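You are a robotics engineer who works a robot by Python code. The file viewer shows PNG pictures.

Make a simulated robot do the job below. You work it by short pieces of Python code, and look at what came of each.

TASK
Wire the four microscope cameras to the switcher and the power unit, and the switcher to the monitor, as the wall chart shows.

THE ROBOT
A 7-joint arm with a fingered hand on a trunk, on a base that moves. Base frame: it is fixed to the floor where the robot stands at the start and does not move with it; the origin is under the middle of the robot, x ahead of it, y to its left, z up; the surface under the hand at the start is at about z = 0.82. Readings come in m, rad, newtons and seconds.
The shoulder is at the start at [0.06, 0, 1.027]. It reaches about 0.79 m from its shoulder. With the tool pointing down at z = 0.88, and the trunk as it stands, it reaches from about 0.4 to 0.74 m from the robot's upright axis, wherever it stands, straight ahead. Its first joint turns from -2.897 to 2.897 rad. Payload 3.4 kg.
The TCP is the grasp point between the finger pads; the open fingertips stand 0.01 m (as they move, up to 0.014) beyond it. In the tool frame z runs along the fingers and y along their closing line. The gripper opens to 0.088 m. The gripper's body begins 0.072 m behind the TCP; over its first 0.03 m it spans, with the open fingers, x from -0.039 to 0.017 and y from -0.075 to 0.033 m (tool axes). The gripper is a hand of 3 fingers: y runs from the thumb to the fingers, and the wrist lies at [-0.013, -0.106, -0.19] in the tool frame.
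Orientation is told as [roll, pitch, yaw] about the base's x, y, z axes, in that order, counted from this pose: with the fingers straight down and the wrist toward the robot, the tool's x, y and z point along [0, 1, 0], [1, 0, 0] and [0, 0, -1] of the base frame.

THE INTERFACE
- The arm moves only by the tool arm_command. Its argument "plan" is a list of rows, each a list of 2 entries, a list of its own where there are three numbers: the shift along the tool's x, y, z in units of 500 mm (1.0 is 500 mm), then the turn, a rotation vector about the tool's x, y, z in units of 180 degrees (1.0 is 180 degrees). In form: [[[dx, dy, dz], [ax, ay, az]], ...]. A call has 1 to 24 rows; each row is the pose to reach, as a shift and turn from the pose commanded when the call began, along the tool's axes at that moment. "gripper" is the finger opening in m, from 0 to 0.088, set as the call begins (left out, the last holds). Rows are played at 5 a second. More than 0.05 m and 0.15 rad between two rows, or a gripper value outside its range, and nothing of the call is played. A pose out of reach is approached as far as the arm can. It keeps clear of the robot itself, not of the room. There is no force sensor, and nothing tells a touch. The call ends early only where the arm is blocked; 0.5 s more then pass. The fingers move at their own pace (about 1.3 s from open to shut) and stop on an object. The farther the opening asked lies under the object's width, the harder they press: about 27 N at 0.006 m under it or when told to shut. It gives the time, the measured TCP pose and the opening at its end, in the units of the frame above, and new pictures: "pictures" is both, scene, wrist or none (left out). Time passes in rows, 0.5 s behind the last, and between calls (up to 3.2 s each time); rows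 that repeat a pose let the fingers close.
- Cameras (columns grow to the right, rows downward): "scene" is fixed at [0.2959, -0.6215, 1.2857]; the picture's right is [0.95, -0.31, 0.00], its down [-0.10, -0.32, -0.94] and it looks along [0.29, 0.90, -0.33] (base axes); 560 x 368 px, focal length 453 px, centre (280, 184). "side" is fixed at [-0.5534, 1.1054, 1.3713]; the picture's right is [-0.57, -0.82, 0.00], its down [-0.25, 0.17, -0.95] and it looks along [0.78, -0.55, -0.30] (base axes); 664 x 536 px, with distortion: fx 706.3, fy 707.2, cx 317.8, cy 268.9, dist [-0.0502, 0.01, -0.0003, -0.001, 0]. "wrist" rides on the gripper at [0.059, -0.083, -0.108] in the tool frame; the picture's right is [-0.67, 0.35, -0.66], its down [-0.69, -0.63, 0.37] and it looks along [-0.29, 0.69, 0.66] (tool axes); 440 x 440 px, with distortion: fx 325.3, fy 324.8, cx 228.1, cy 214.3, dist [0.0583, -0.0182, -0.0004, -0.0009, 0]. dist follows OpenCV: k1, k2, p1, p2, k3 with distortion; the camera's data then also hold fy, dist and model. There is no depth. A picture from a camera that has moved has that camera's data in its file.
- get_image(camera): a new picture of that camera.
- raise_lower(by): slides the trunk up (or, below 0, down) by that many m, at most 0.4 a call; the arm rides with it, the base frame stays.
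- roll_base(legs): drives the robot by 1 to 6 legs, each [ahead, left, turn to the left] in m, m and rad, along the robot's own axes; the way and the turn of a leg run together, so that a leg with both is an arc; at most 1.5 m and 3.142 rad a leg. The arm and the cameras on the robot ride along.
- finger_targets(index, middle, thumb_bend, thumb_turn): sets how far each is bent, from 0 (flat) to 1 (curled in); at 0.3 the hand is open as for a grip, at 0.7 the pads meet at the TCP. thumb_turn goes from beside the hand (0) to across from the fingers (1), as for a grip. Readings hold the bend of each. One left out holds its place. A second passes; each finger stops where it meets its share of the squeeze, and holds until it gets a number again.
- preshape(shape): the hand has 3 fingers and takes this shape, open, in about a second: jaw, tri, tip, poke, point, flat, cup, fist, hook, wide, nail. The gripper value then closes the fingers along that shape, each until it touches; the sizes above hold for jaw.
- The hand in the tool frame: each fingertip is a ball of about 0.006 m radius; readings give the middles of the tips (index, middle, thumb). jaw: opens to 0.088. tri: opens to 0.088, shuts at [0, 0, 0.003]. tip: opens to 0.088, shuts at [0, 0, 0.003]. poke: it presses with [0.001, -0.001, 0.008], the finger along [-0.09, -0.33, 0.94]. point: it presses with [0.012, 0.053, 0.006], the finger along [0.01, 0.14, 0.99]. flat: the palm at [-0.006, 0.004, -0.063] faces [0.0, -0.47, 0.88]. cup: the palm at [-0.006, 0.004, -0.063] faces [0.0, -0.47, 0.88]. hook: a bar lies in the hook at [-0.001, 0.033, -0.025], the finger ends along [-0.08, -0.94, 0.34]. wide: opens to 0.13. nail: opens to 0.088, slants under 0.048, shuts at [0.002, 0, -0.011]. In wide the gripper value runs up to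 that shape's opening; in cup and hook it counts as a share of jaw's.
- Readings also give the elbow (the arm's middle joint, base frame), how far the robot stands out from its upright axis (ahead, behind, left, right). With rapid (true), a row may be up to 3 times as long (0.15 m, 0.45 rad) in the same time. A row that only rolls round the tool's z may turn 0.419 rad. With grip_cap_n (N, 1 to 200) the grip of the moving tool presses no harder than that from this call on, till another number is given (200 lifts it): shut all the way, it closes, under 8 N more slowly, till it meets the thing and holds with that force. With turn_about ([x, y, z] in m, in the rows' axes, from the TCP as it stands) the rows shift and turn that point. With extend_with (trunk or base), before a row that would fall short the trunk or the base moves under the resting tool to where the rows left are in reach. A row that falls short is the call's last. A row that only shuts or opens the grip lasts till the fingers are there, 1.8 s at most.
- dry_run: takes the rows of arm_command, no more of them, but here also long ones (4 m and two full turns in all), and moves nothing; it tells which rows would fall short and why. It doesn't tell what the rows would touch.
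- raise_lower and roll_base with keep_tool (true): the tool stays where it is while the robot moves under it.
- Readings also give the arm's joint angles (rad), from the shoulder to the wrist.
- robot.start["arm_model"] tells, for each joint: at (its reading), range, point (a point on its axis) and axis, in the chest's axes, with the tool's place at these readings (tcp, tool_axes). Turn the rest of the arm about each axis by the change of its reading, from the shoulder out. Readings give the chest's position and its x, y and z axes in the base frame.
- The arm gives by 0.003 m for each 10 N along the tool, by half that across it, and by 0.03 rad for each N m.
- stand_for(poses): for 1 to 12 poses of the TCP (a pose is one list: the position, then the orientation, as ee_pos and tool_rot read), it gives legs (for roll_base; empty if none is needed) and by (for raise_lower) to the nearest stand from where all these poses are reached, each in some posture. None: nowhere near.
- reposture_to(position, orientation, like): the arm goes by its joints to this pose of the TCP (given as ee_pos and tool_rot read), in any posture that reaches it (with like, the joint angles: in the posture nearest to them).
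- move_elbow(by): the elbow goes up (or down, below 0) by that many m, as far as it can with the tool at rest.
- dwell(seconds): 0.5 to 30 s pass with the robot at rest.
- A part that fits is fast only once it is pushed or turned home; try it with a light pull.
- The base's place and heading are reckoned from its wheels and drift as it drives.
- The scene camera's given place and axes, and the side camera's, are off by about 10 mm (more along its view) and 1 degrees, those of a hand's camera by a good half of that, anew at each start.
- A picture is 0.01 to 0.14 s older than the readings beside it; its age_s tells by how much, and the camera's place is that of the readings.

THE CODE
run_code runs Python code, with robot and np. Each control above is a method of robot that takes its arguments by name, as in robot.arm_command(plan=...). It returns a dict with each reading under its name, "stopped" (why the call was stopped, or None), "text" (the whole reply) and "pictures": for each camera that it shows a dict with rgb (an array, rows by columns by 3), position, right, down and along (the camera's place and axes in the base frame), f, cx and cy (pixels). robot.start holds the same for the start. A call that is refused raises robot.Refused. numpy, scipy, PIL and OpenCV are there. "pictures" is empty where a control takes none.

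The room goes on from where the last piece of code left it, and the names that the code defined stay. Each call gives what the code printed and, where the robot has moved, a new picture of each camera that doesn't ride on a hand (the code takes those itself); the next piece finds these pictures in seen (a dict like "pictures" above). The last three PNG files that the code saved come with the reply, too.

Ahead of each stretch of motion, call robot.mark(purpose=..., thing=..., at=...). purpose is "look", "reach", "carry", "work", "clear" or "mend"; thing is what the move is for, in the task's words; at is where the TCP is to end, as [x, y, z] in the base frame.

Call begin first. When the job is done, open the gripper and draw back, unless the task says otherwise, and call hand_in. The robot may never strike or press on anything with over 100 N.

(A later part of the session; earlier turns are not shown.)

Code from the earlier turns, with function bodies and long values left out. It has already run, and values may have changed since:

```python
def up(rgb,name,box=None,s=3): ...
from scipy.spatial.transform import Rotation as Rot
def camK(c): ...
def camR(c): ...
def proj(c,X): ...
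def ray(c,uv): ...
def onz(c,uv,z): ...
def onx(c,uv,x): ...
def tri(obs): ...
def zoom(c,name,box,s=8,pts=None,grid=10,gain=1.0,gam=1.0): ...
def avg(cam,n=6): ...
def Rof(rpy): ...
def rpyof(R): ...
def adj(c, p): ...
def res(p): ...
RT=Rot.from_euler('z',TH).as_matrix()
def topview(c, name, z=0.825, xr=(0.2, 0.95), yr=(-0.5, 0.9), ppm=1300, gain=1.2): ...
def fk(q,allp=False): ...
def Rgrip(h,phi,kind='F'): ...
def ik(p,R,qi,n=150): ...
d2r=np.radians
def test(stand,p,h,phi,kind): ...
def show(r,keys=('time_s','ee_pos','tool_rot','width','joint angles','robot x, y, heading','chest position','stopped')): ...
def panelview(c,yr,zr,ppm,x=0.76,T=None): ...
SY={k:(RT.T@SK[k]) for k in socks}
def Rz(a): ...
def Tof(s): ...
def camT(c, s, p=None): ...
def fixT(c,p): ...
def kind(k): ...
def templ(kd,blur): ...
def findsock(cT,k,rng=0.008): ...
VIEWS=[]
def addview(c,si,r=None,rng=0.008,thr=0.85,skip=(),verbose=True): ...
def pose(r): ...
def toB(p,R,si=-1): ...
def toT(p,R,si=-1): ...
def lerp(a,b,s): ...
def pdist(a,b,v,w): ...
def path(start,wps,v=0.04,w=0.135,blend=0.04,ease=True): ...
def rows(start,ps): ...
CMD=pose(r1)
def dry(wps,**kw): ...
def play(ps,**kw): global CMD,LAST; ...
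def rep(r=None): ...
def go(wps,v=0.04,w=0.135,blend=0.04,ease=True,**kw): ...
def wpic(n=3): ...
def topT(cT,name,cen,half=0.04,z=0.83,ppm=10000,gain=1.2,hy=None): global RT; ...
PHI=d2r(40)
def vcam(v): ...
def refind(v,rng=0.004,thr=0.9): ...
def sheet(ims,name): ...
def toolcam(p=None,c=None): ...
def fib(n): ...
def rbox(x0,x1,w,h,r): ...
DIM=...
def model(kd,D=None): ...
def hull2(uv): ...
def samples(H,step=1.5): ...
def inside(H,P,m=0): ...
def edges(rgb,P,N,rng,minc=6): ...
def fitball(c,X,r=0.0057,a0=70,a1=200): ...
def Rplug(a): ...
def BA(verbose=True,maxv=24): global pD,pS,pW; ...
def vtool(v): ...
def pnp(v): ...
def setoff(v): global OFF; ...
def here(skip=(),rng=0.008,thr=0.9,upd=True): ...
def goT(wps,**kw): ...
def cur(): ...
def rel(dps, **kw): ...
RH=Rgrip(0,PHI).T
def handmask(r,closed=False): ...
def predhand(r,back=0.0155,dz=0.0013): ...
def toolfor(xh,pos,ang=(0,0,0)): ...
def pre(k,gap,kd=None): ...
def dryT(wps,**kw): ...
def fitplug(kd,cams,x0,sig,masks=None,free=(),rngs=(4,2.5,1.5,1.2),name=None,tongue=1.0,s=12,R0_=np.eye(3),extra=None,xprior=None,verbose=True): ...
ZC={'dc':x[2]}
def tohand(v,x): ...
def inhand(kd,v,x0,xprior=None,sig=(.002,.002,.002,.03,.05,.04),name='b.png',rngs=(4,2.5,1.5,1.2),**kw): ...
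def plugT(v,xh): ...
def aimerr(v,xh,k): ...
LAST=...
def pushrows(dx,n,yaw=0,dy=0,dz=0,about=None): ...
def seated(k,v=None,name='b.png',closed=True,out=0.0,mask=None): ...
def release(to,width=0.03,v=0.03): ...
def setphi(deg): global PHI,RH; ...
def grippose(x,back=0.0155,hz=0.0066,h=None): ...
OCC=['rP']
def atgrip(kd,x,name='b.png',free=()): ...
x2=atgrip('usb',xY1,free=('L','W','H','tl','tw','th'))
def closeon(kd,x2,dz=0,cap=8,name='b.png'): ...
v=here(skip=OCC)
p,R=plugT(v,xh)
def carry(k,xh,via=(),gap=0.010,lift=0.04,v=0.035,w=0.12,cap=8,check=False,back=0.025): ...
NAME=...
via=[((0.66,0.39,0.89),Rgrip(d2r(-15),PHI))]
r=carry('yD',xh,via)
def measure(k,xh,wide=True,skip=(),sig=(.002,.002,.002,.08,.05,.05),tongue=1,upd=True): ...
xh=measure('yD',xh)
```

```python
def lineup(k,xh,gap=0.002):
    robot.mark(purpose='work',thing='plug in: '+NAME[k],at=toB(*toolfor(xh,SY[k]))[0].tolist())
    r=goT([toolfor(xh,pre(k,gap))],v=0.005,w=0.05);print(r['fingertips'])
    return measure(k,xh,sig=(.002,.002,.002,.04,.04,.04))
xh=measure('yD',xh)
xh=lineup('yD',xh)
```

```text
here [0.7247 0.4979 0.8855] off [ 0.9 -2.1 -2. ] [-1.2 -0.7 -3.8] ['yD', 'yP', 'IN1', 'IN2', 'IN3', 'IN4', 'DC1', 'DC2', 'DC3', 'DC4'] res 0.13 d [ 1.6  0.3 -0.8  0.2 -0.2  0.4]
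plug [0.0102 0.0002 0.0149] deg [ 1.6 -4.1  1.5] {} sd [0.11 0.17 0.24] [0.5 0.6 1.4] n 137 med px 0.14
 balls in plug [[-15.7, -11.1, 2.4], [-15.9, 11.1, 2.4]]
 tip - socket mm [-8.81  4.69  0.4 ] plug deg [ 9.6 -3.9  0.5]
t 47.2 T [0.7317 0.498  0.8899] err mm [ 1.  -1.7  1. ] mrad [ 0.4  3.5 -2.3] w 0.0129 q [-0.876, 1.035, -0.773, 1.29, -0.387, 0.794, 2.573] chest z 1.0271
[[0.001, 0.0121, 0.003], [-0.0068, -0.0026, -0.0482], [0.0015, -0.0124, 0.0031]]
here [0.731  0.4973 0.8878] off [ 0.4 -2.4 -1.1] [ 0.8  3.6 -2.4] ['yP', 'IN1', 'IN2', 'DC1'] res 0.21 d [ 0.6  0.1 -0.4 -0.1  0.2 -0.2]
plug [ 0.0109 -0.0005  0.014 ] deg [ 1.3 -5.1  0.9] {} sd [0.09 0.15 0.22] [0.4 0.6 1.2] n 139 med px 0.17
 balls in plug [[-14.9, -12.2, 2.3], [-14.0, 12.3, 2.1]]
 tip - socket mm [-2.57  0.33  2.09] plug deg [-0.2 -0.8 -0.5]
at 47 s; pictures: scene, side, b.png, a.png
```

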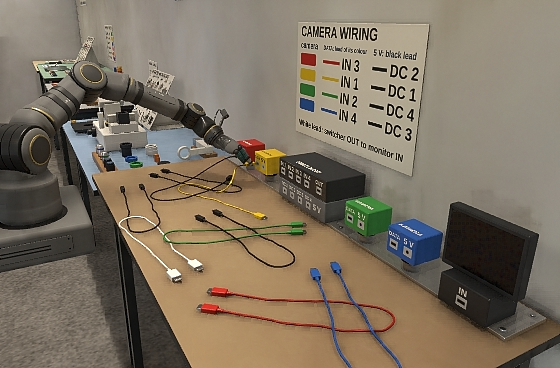

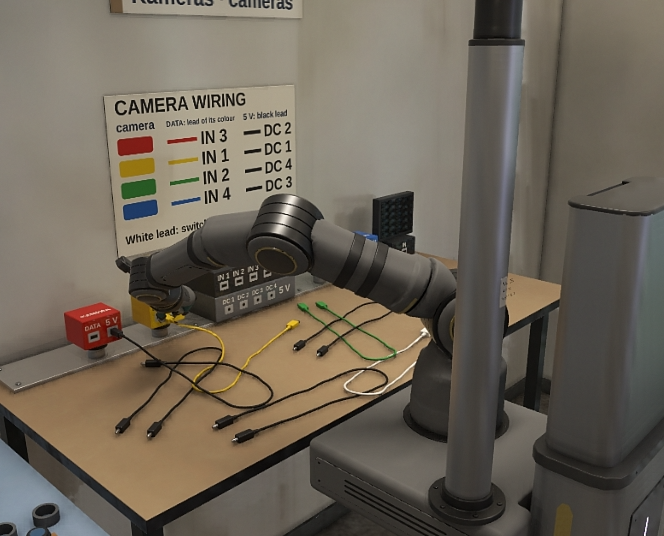

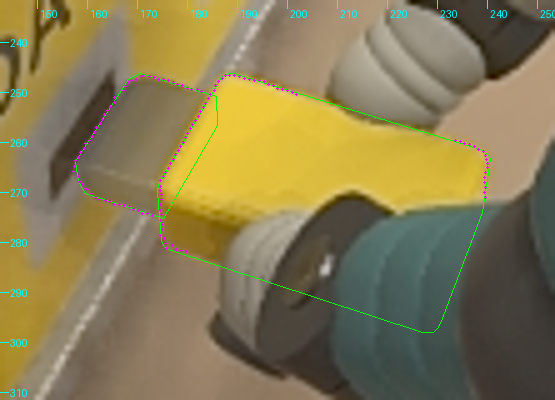

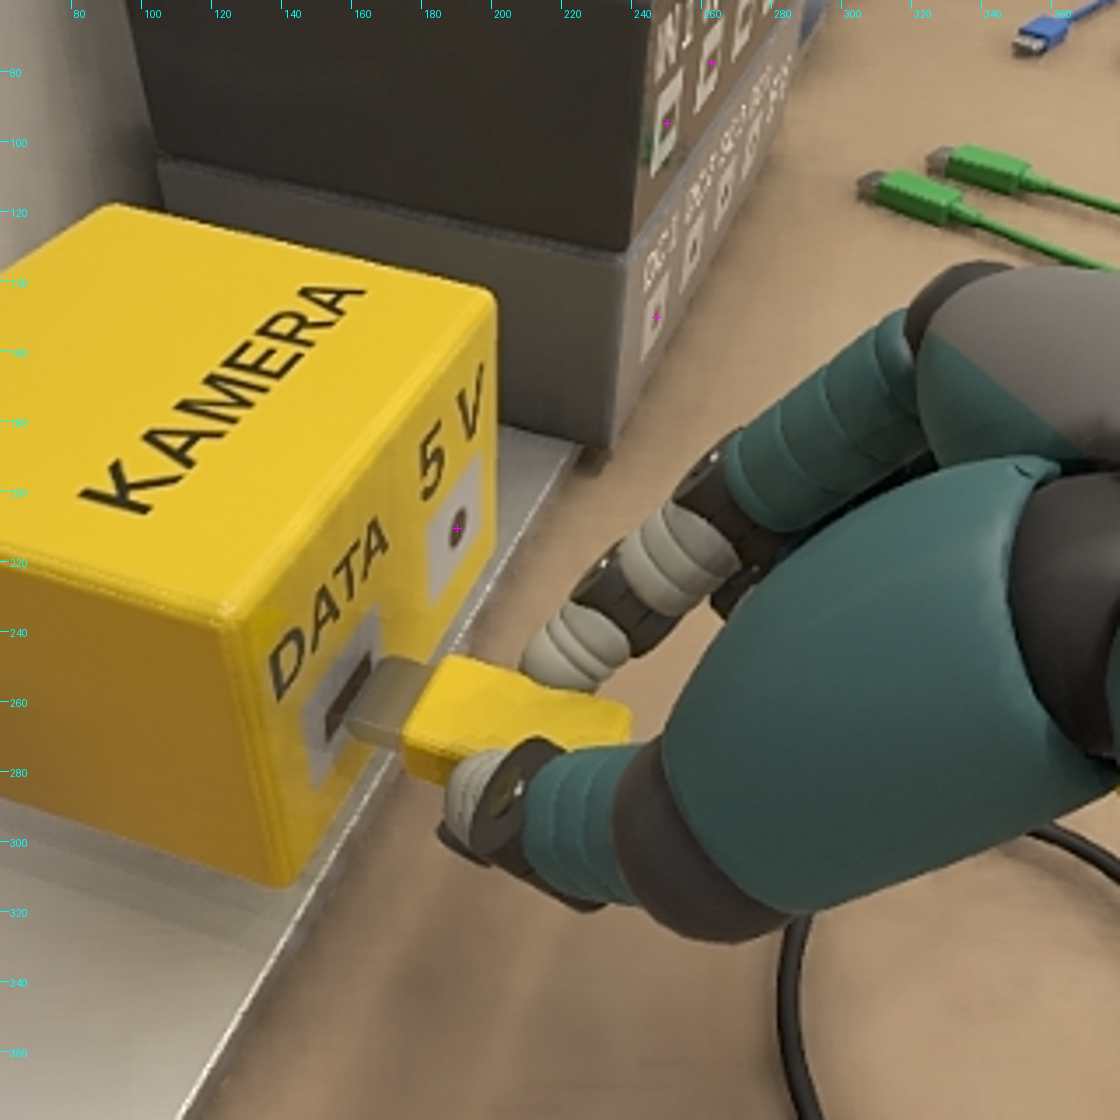

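```python
GP={}
def setgrip(xh,r,gz=None):
    ft=np.array(r['fingertips']);m=(ft[0]+ft[2])/2;Rp=RH@Rplug(xh[3:6]);g=(m-xh[:3])@Rp;g[1]=0
    GP['g']=g;GP['z']=(xh[:3]+Rp@g)[2] if gz is None else gz
GP.update(g=np.array([-.0153,0,.0024]),z=0.0029)
def inhand(kd,v,x0,xprior=None,sig=(.002,.002,.002,.03,.05,.04),name='b.png',rngs=(4,2.5,1.5,1.2),zc=0.00012,**kw):
    c=toolcam(c=v['c']);ft=np.array(v['r']['fingertips']);m=(ft[0]+ft[2])/2
    def ex(x):
        Rp=RH@Rplug(x[3:6]);return np.array([((m-x[:3])@Rp)[1]/0.00025,((x[:3]+Rp@GP['g'])[2]-GP['z'])/zc])
    x=fitplug(kd,[c],x0,sig,[handmask(v['r'],True)],name=name,R0_=RH,extra=ex,xprior=xprior,rngs=rngs,**kw)[0]
    print(' balls in plug',((ft[[0,2]]-x[:3])@(RH@Rplug(x[3:6]))*1e3).round(1).tolist(),'priors mm',(ex(x)*[.25,zc*1e3]).round(2));return x
_w=wpic
def wpic(n=1): return _w(n)
def start_in(k,xh,depth=0.004,cap=12,dzb=0.0):
    e=aimerr(VIEWS[-1],xh,k);dy,dz=-e[1],-e[2]+dzb;dx=depth-e[0]
    r=rel([(0.0003,dy,dz),(0.3*dx,dy,dz),(0.65*dx,dy,dz),(dx,dy,dz)],grip_cap_n=cap);print(r['fingertips'])
    return measure(k,xh,skip=(k,),tongue=0,upd=False,sig=(.002,.002,.002,.04,.04,.04))
xh=measure('yD',xh,wide=False,skip=('yD',))
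xh=start_in('yD',xh,dzb=-0.0002)
```

```text
here [0.731  0.4973 0.8878] off [ 0.3 -2.4 -1.1] [ 1.   3.6 -2.3] ['yP', 'IN1', 'IN2', 'DC1'] res 0.2 d [ 0.4  0.  -0.4 -0.1  0.2 -0.3]
plug [ 0.0107 -0.0001  0.0145] deg [ 1.4 -5.2  0.6] {} sd [0.07 0.12 0.15] [0.5 0.6 1.2] n 143 med px 0.16
 balls in plug [[-15.1, -11.8, 2.7], [-14.1, 12.7, 2.7]] priors mm [ 0.41 -0.03]
 tip - socket mm [-2.39  0.01  1.67] plug deg [-0.1 -0.9 -0.8]
 tip - socket mm [-2.39  0.01  1.67] plug deg [-0.1 -0.9 -0.8]
t 48.4 T [0.7358 0.5005 0.8879] err mm [-1.2  0.8  0.8] mrad [ 0.4  3.5 -2.3] w 0.0111 q [-0.855, 1.052, -0.764, 1.251, -0.38, 0.805, 2.562] chest z 1.0271
[[0.0001, 0.0137, 0.0027], [-0.0068, -0.0026, -0.0482], [0.0014, -0.0109, 0.0031]]
here [0.7361 0.498  0.887 ] off [ 0.3 -2.4 -1.1] [ 1.   3.6 -2.3] ['yP', 'IN1', 'DC1'] res 0.06 d [-0.2  0.7 -1.1 -0.3  1.2 -0.8]
plug [0.0097 0.0012 0.0146] deg [ 0.1 -4.8  4.2] {} sd [0.19 0.22 0.25] [0.9 1.2 1.5] n 83 med px 0.23
 balls in plug [[-15.0, -12.2, 3.9], [-13.7, 12.3, 2.6]] priors mm [0.06 0.05]
 tip - socket mm [ 1.97 -0.8  -0.05] plug deg [-1.3 -0.5  2.7]
at 48 s; pictures: scene, side, b.png, a.png
```

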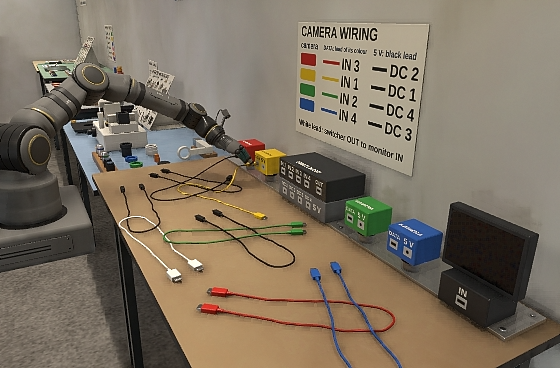

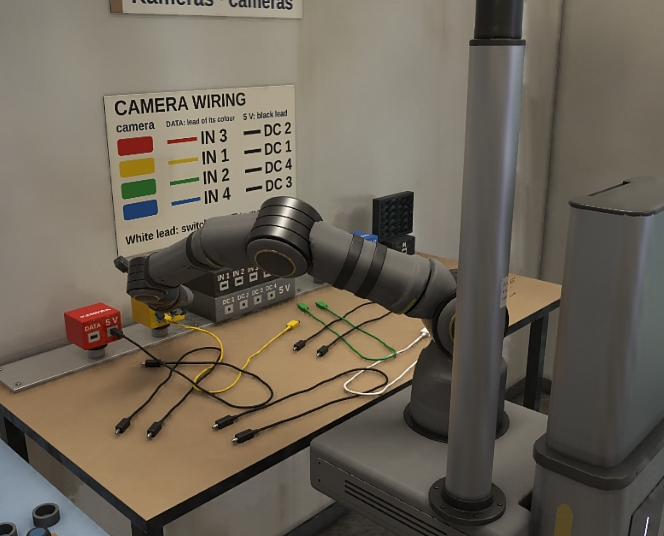

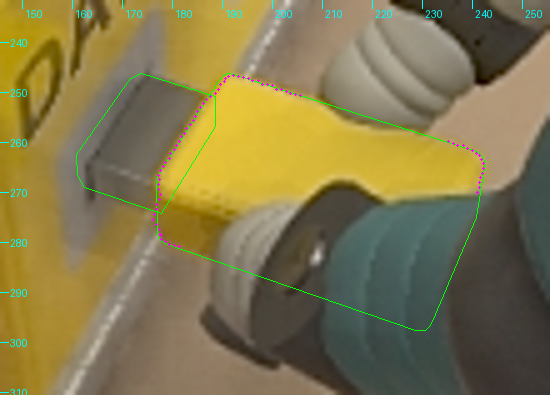

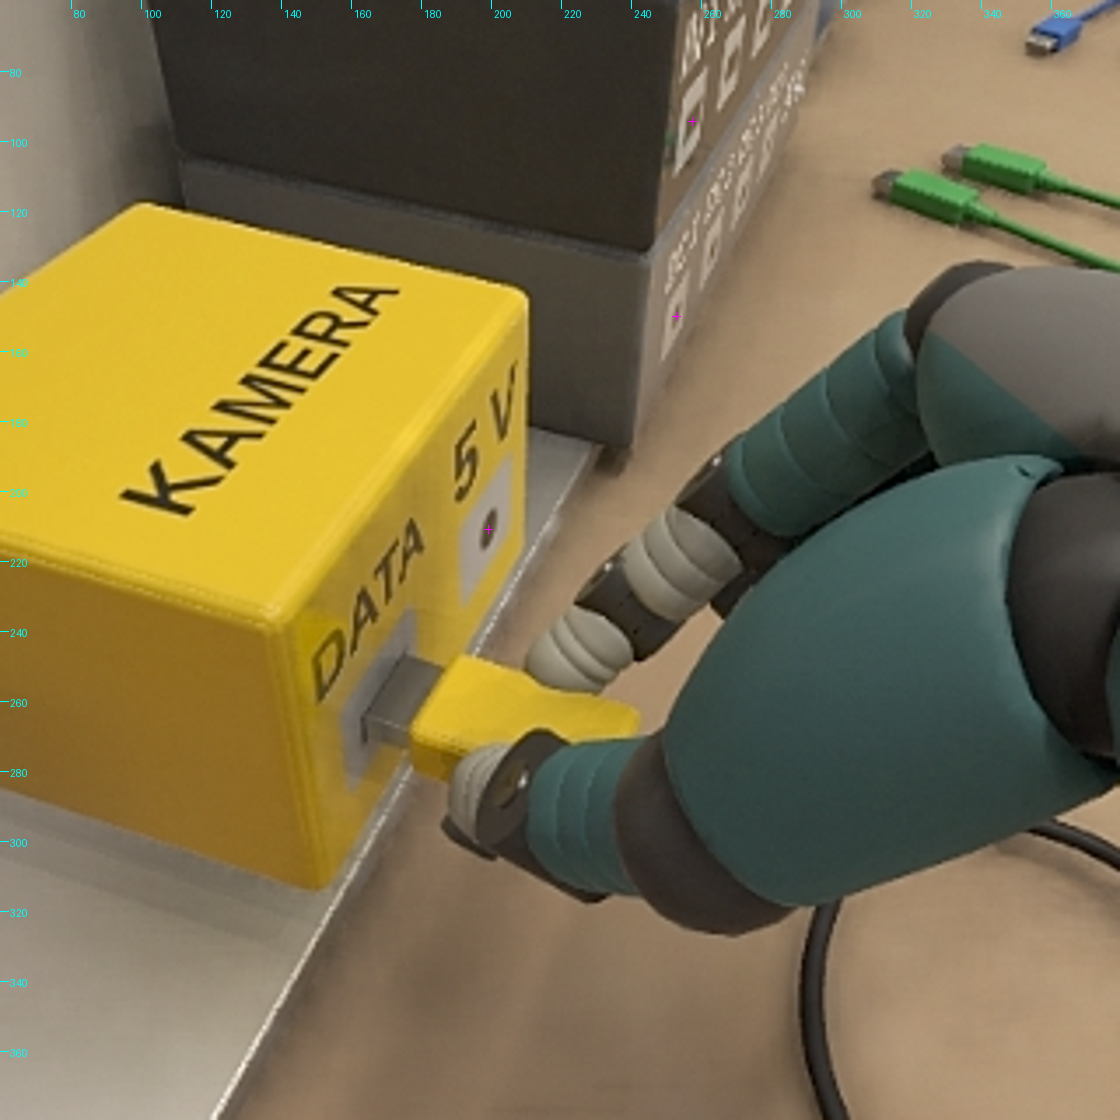

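```python
def home(k,dx,cap=20,yaw=0,dy=0,dz=0):
    r=play(pushrows(dx,4,d2r(yaw),dy,dz),grip_cap_n=cap);rep();print(r['fingertips'])
    v=here(thr=0.9,skip=OCC+[k],upd=False);zoom(v['c'],'a.png',(120,190,280,330),7,pts=list(v['o'].values()),grid=20,gam=0.8);return seated(k)
xs=home('yD',0.0095,yaw=0.8)
```

```text
t 49.6 T [0.7413 0.4978 0.8877] err mm [-5.2 -1.7  0.6] mrad [-2.6  7.5 -4.4] w 0.0104 q [-0.831, 1.063, -0.756, 1.22, -0.377, 0.805, 2.539] chest z 1.0262
[[0.0, 0.0117, 0.0033], [-0.0068, -0.0026, -0.0482], [-0.0016, -0.0092, 0.0014]]
here [0.7412 0.4967 0.8876] off [ 0.3 -2.4 -1.1] [ 1.   3.6 -2.3] ['yP', 'IN1'] res 0.03 d [-0.5  0.1  0.1  0.6 -0.6  0.9]
 seat yD face - panel mm [-0.54 -0.19  0.11] deg [0.8 4.1 0.9]
at 50 s; pictures: scene, side, a.png, b.png
```

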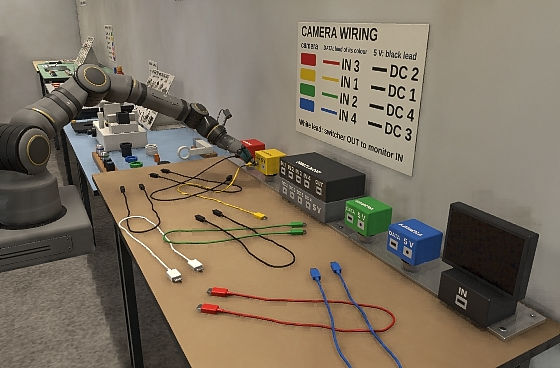

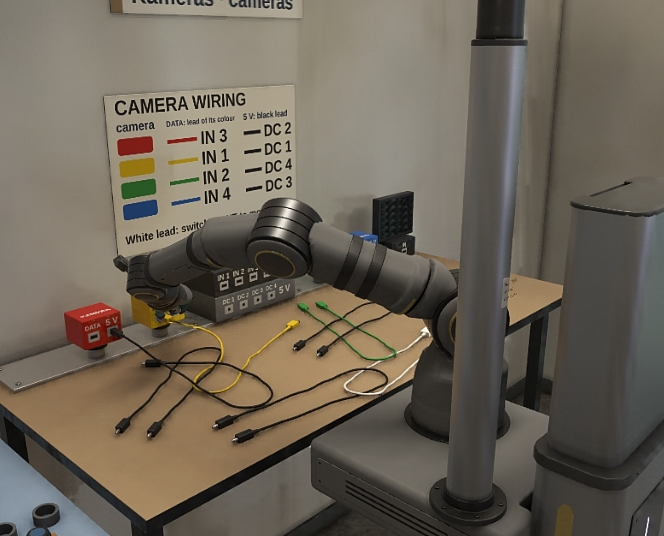

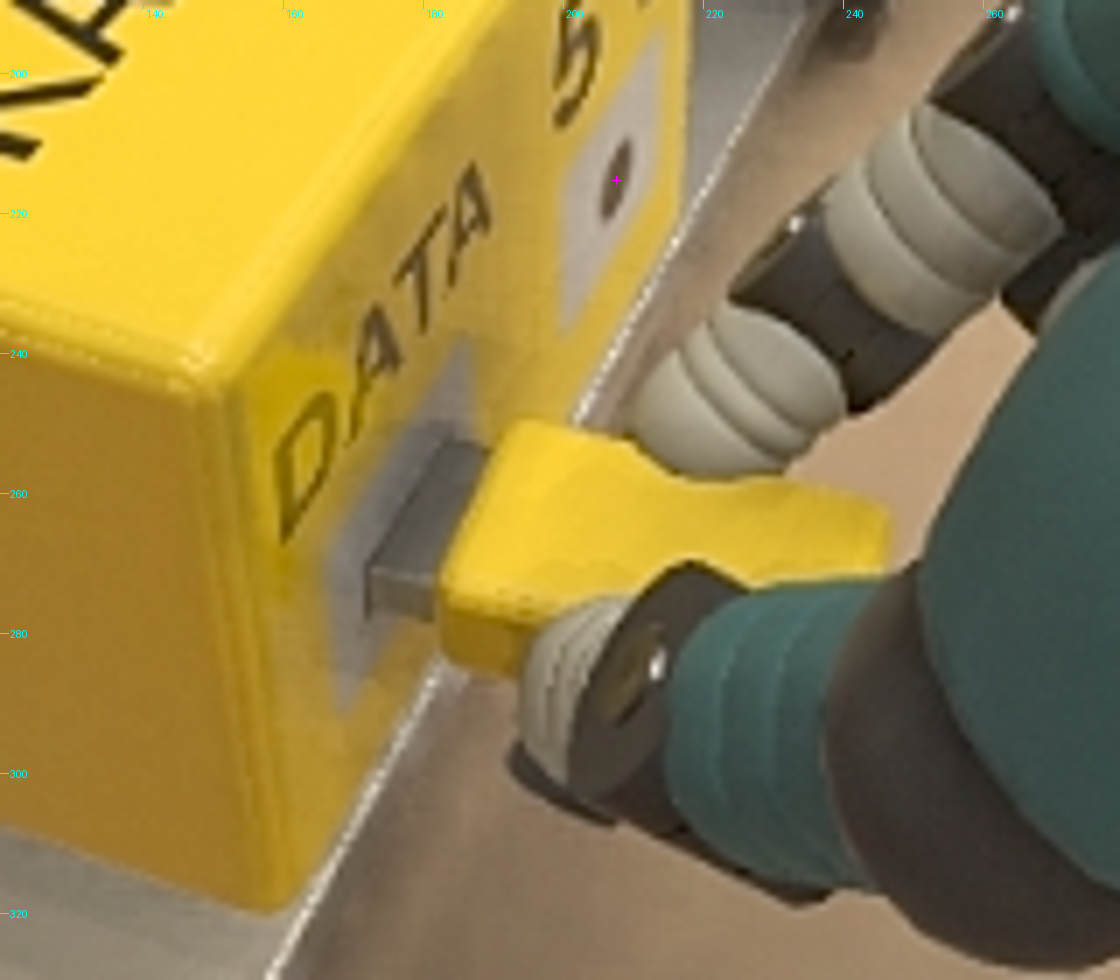

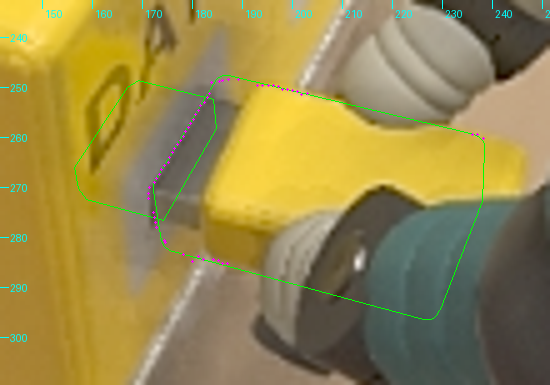

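```python
def seated(k,v=None,name='b.png',closed=True,mask=None,outs=(0,.002,.004,.006)):
    v=v or VIEWS[-1];kd=kind(k);best=None;c=vcam(v);m=handmask(v['r'],closed) if mask is None else mask
    for out in outs:
        x,ims=fitplug(kd,[c],np.r_[SY[k]-[out,0,0],0,0,0],[.002,.0006,.0006,.08,.1,.08],[m],tongue=0,rngs=(3,2,1.2),verbose=False)
        H=hull2(proj(c,model(kd)[0]@Rplug(x[3:6]).T+x[:3]));P,N=samples(H,1.0);kp=~m[np.clip(P[:,1].round().astype(int),0,439),np.clip(P[:,0].round().astype(int),0,439)]
        E,ok,b=edges(c['rgb'].astype(float),P[kp],N[kp],1.2);sc=np.mean(ok*(np.linalg.norm(E-P[kp],axis=1)<.6)*np.minimum(1,b/25))
        if best is None or sc>best[0]: best=(sc,x,ims)
    sc,x,ims=best
    if name: sheet(ims,name)
    print(' seat',k,'face - panel mm',((x[:3]-SY[k])*1e3).round(2),'deg',np.degrees(x[3:6]).round(1),'score',round(sc,2));return x
xs=seated('yD')
v=VIEWS[-1];p,R=vtool(v);print(((p+np.array(v['r']['fingertips'])[[0,2]]@R.T-SY['yD'])*1e3).round(1))
```

```text
seat yD face - panel mm [-4.44 -0.66  0.04] deg [ 5.5 -0.9  4.8] score 0.89
[[-16.8 -12.    3.1]
 [-18.9   8.9   2.9]]
at 50 s; pictures: b.png
```

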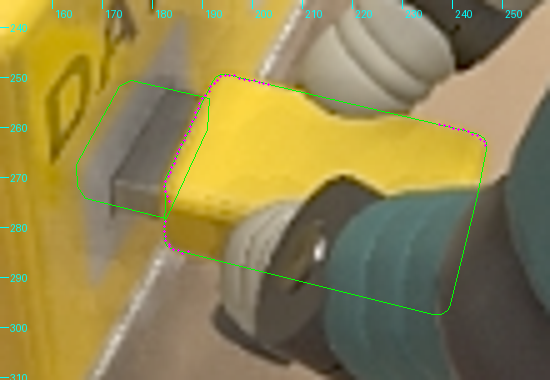

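```python
xs=home('yD',0.0005,dy=0.002,dz=-0.0007)
v=VIEWS[-1];p,R=vtool(v);print(((p+np.array(v['r']['fingertips'])[[0,2]]@R.T-SY['yD'])*1e3).round(1))
```

```text
t 50.7 T [0.7425 0.4996 0.8864] err mm [-4.6 -1.9  0. ] mrad [-1.7  5.5 -5.3] w 0.0105 q [-0.829, 1.072, -0.754, 1.206, -0.375, 0.812, 2.541] chest z 1.027
[[0.0004, 0.0133, 0.003], [-0.0068, -0.0026, -0.0482], [0.0006, -0.01, 0.002]]
here [0.7433 0.499  0.8867] off [ 0.3 -2.4 -1.1] [ 1.   3.6 -2.3] ['yP', 'IN1'] res 0.01 d [ 0.6 -0.7 -0.1 -0.8 -0.1 -0.3]
 seat yD face - panel mm [-0.6  -0.05 -0.43] deg [-1.1  0.2  0.8] score 0.85
[[-14.6 -11.2   2.7]
 [-14.8  12.1   3. ]]
at 51 s; pictures: scene, side, a.png, b.png
```

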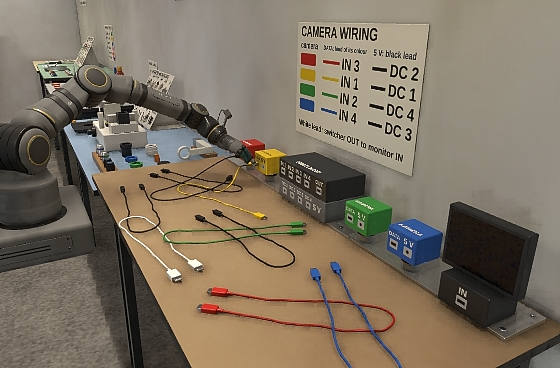

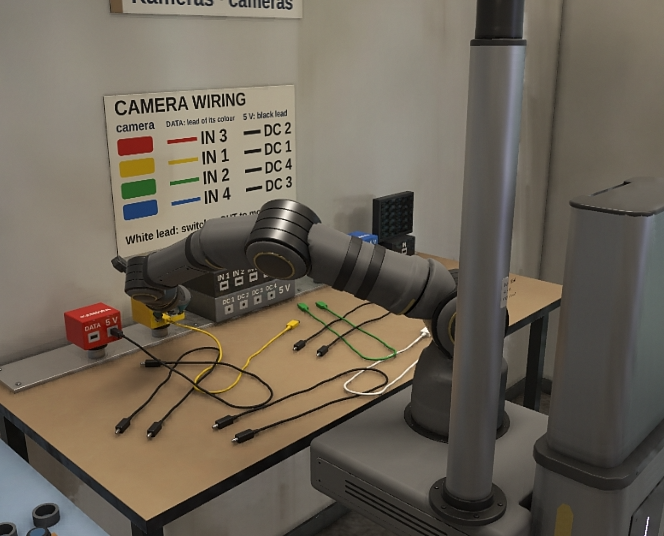

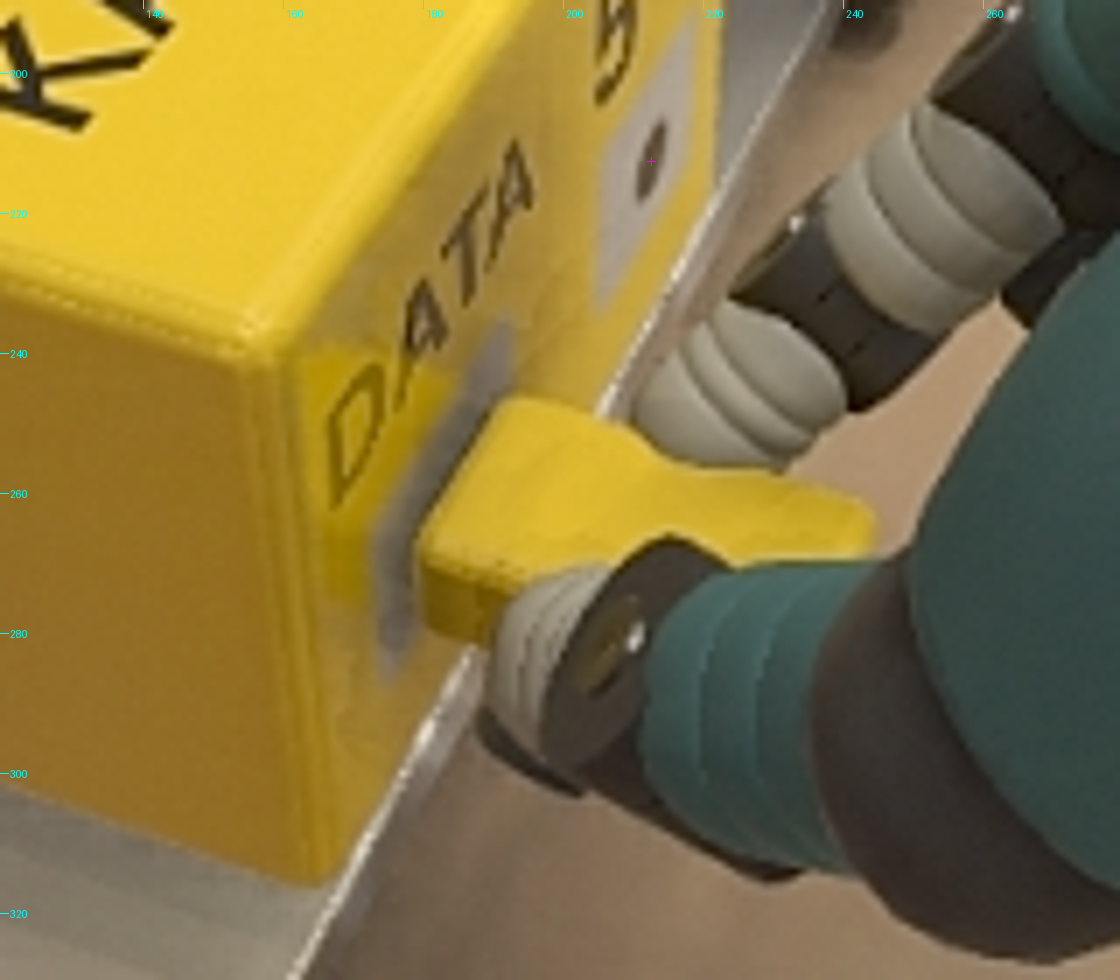

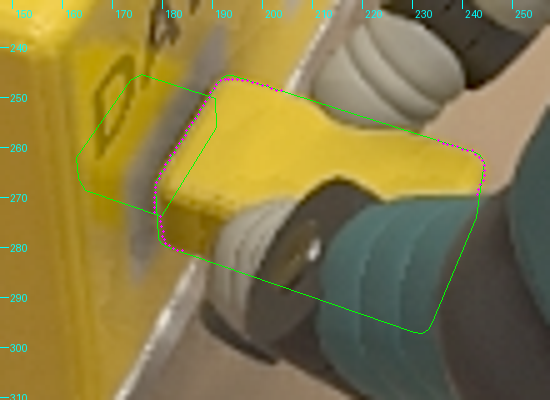

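```python
def pull(k,extra=0.0028):
    p,R=pose(LAST);e=(RT.T@(p-CMD[0]))[0];d=min(0,e-0.0003)-extra
    robot.mark(purpose='work',thing='light pull: '+NAME[k],at=(CMD[0]+RT@np.array([d,0,0])).tolist())
    r=rel([(d/2,0,0),(d,0,0)],grip_cap_n=12);print(r['fingertips'])
    v=here(thr=0.9,skip=OCC+[k],upd=False);zoom(v['c'],'a.png',(120,190,280,330),7,pts=list(v['o'].values()),grid=20,gam=0.8);return seated(k,outs=(0,.002,.004))
xs=pull('yD')
```

```text
t 51.7 T [0.7401 0.499  0.8848] err mm [ 0.8 -2.5 -1.6] mrad [-0.7  4.5  1.7] w 0.0113 q [-0.848, 1.061, -0.763, 1.239, -0.38, 0.796, 2.553] chest z 1.0269
[[0.0, 0.012, 0.0031], [-0.0068, -0.0026, -0.0482], [0.0028, -0.0097, 0.0018]]
here [0.7408 0.4995 0.8854] off [ 0.3 -2.4 -1.1] [ 1.   3.6 -2.3] ['yP', 'IN1', 'DC1'] res 0.33 d [-4.  -0.8 -0.1  0.5 -0.4 -0.4]
 seat yD face - panel mm [-0.51  0.45 -0.17] deg [-2.1 -2.8  8.2] score 0.92
at 52 s; pictures: scene, side, a.png, b.png
```

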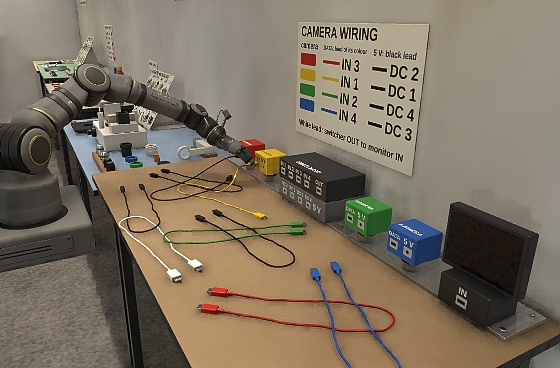

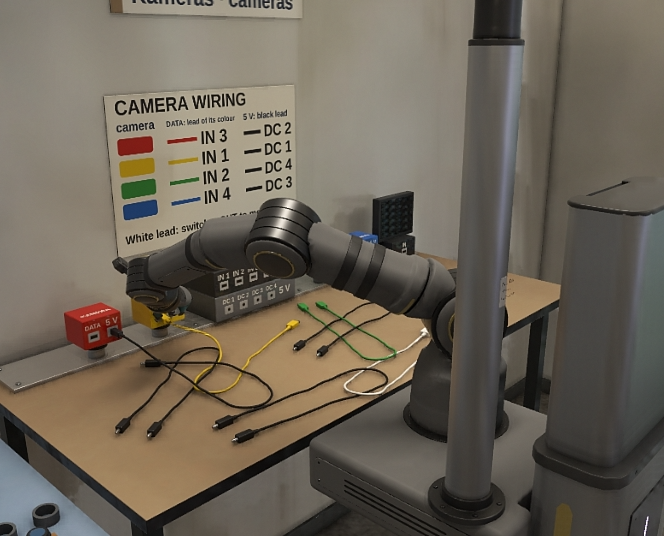

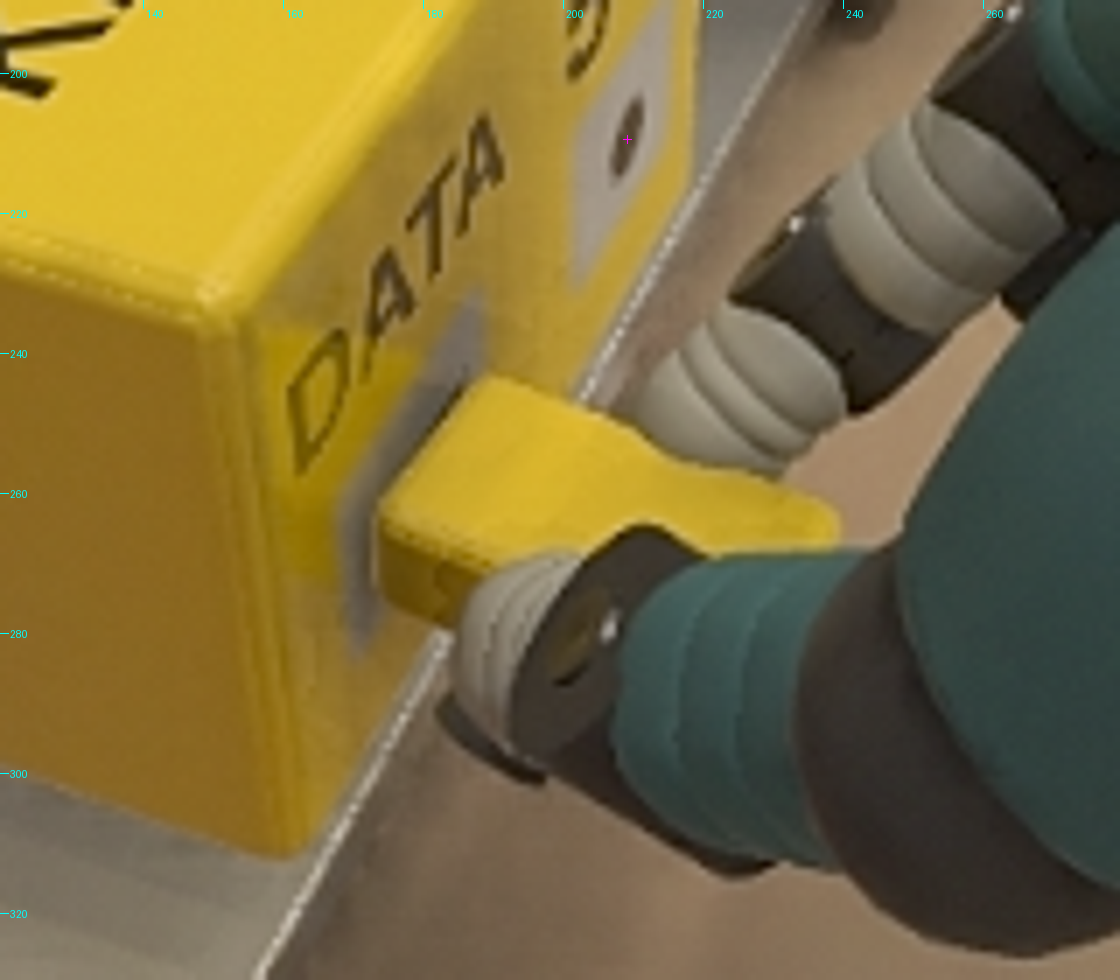

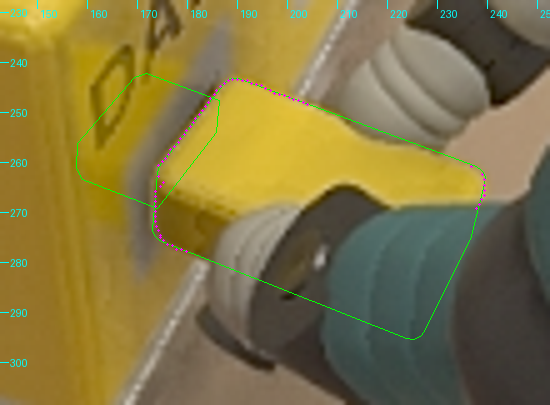

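```python
def letgo(k,to=None,width=0.028,d=(-0.05,0.0,0.05),R=None):
    c0=cur();to=to or [(c0[0]+d,c0[1] if R is None else R)]
    robot.mark(purpose='clear',thing=NAME[k],at=toB(*to[-1])[0].tolist())
    r=release(to,width)
    if k not in OCC: OCC.append(k)
    v=here(skip=OCC);zoom(v['c'],'a.png',(0,0,440,440),3,pts=list(v['o'].values()),grid=20)
    uv=proj(vcam(v),SY[k])[0]
    if 20<uv[0]<420 and 20<uv[1]<420: seated(k,closed=False,outs=(0,.002))
    return v
v=letgo('yD',d=(-0.075,0.035,0.05),R=Rgrip(d2r(15),d2r(42)))
```

```text
t 54.2 T [0.666  0.5348 0.9368] err mm [ 1.7 -1.7  0.4] mrad [-0.3 -3.  -1. ] w 0.0275 q [-1.244, 0.705, -0.965, 1.799, -0.585, 0.485, 2.585] chest z 1.026
here [0.665  0.5343 0.9366] off [ 0.7 -2.2  0.3] [-0.2 -0.5 -0.1] ['yP', 'IN1', 'IN2', 'IN3', 'IN4', 'OUT', 'DC1', 'DC2', 'DC3', 'DC4', 'gD'] res 0.1 d [ 0.6 -0.5  0.3 -0.7 -0.2  0.4]
 seat yD face - panel mm [-0.68  0.24 -0.42] deg [-3.1 -1.   2.8] score 0.79
at 54 s; pictures: scene, side, a.png, b.png
```

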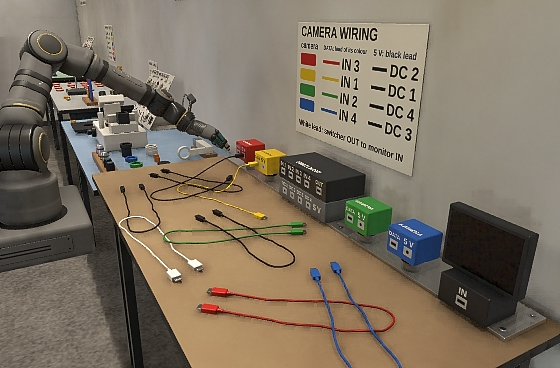

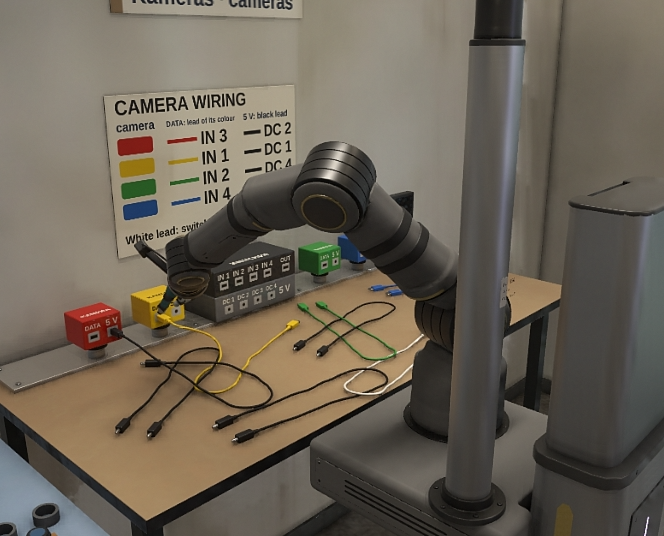

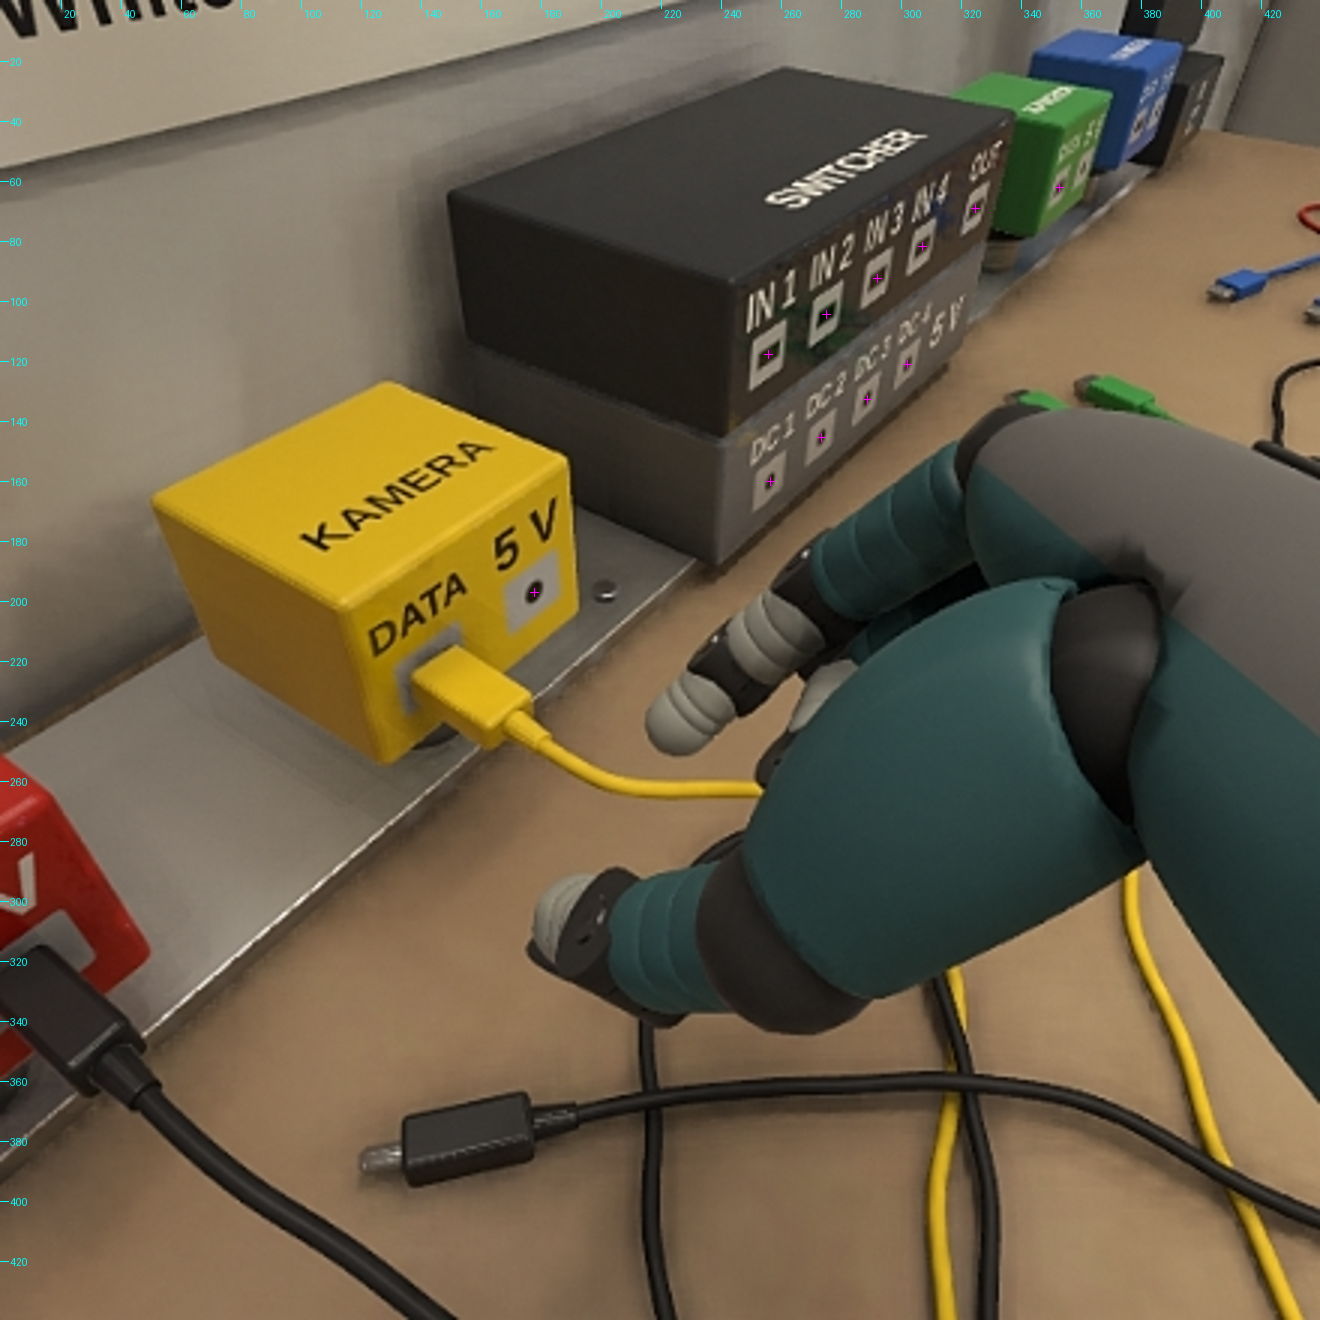

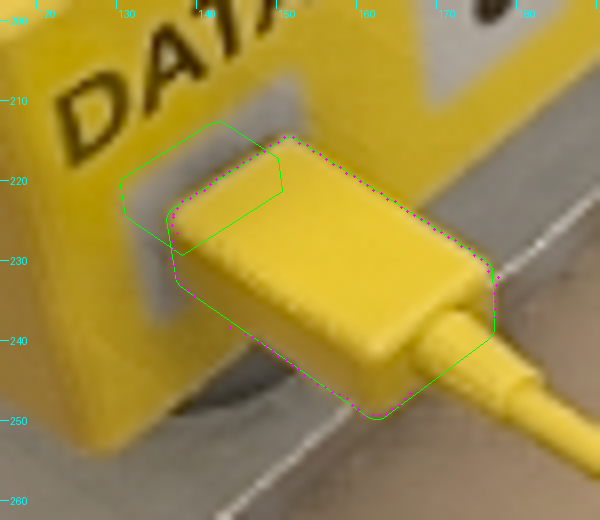

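```python
def findplug(kd,v,front_uv,rear_uv,name='c.png',mask=True):
    c=vcam(v);a,b=onz(c,[front_uv,rear_uv],ZC[kd]);h=np.arctan2(a[1]-b[1],a[0]-b[0])
    return fitplug(kd,[c],np.r_[a,h,0,0],[.004,.004,.0002,.15,.002,.002],[handmask(v['r']) if mask else None],name=name,rngs=(5,3,2,1.2))[0]
xB2=findplug('dc',v,(134,385),(177,377))
setphi(42)
G=grippose(xB2,0.016,0.0074)
wps=[(G[0]+[-.004,-0.003,0.03],G[1]),G];dryT(wps,v=0.025)
robot.mark(purpose='reach',thing='black lead of the red camera, free end',at=toB(*G)[0].tolist())
r=goT(wps,v=0.025)
x2=atgrip('dc',xB2)
zoom(VIEWS[-1]['c'],'a.png',(0,0,440,440),2.5,pts=list(VIEWS[-1]['o'].values()),grid=20)
```

```text
plug [0.703  0.5714 0.8266] deg [46.9  0.   0.1] {} sd [0.1  0.07 0.2 ] [0.2 0.1 0.1] n 148 med px 0.17
7 every row is in reach
fingertips at the last pose, as now bent (base frame): [[0.594, 0.67, 0.827], [0.556, 0.653, 0.854], [0.559, 0.692, 0.827]]
t 56.1 T [0.6895 0.5585 0.8306] err mm [-0.6 -2.   0.7] mrad [-2.9 -2.   2.3] w 0.0277 q [-1.147, 1.119, -1.038, 1.85, -0.606, -0.36, 2.538] chest z 1.0283
here [0.6904 0.5591 0.829 ] off [ 0.4 -1.4 -0.9] [-3.7 -0.9  1.5] ['yP'] res 0.0 d [-0.2 -0.3 -0.  -0.2  0.2  0.1]
plug [0.7031 0.5712 0.8265] deg [47.2  0.   0. ] {} sd [0.14 0.05 0.17] [0.2 0.1 0.1] n 168 med px 0.13
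balls in plug frame [[-16.2, -19.0, 0.3], [-14.8, 22.5, 0.8]] height [6.1 6.6]
at 56 s; pictures: scene, side, c.png, b.png, a.png
```

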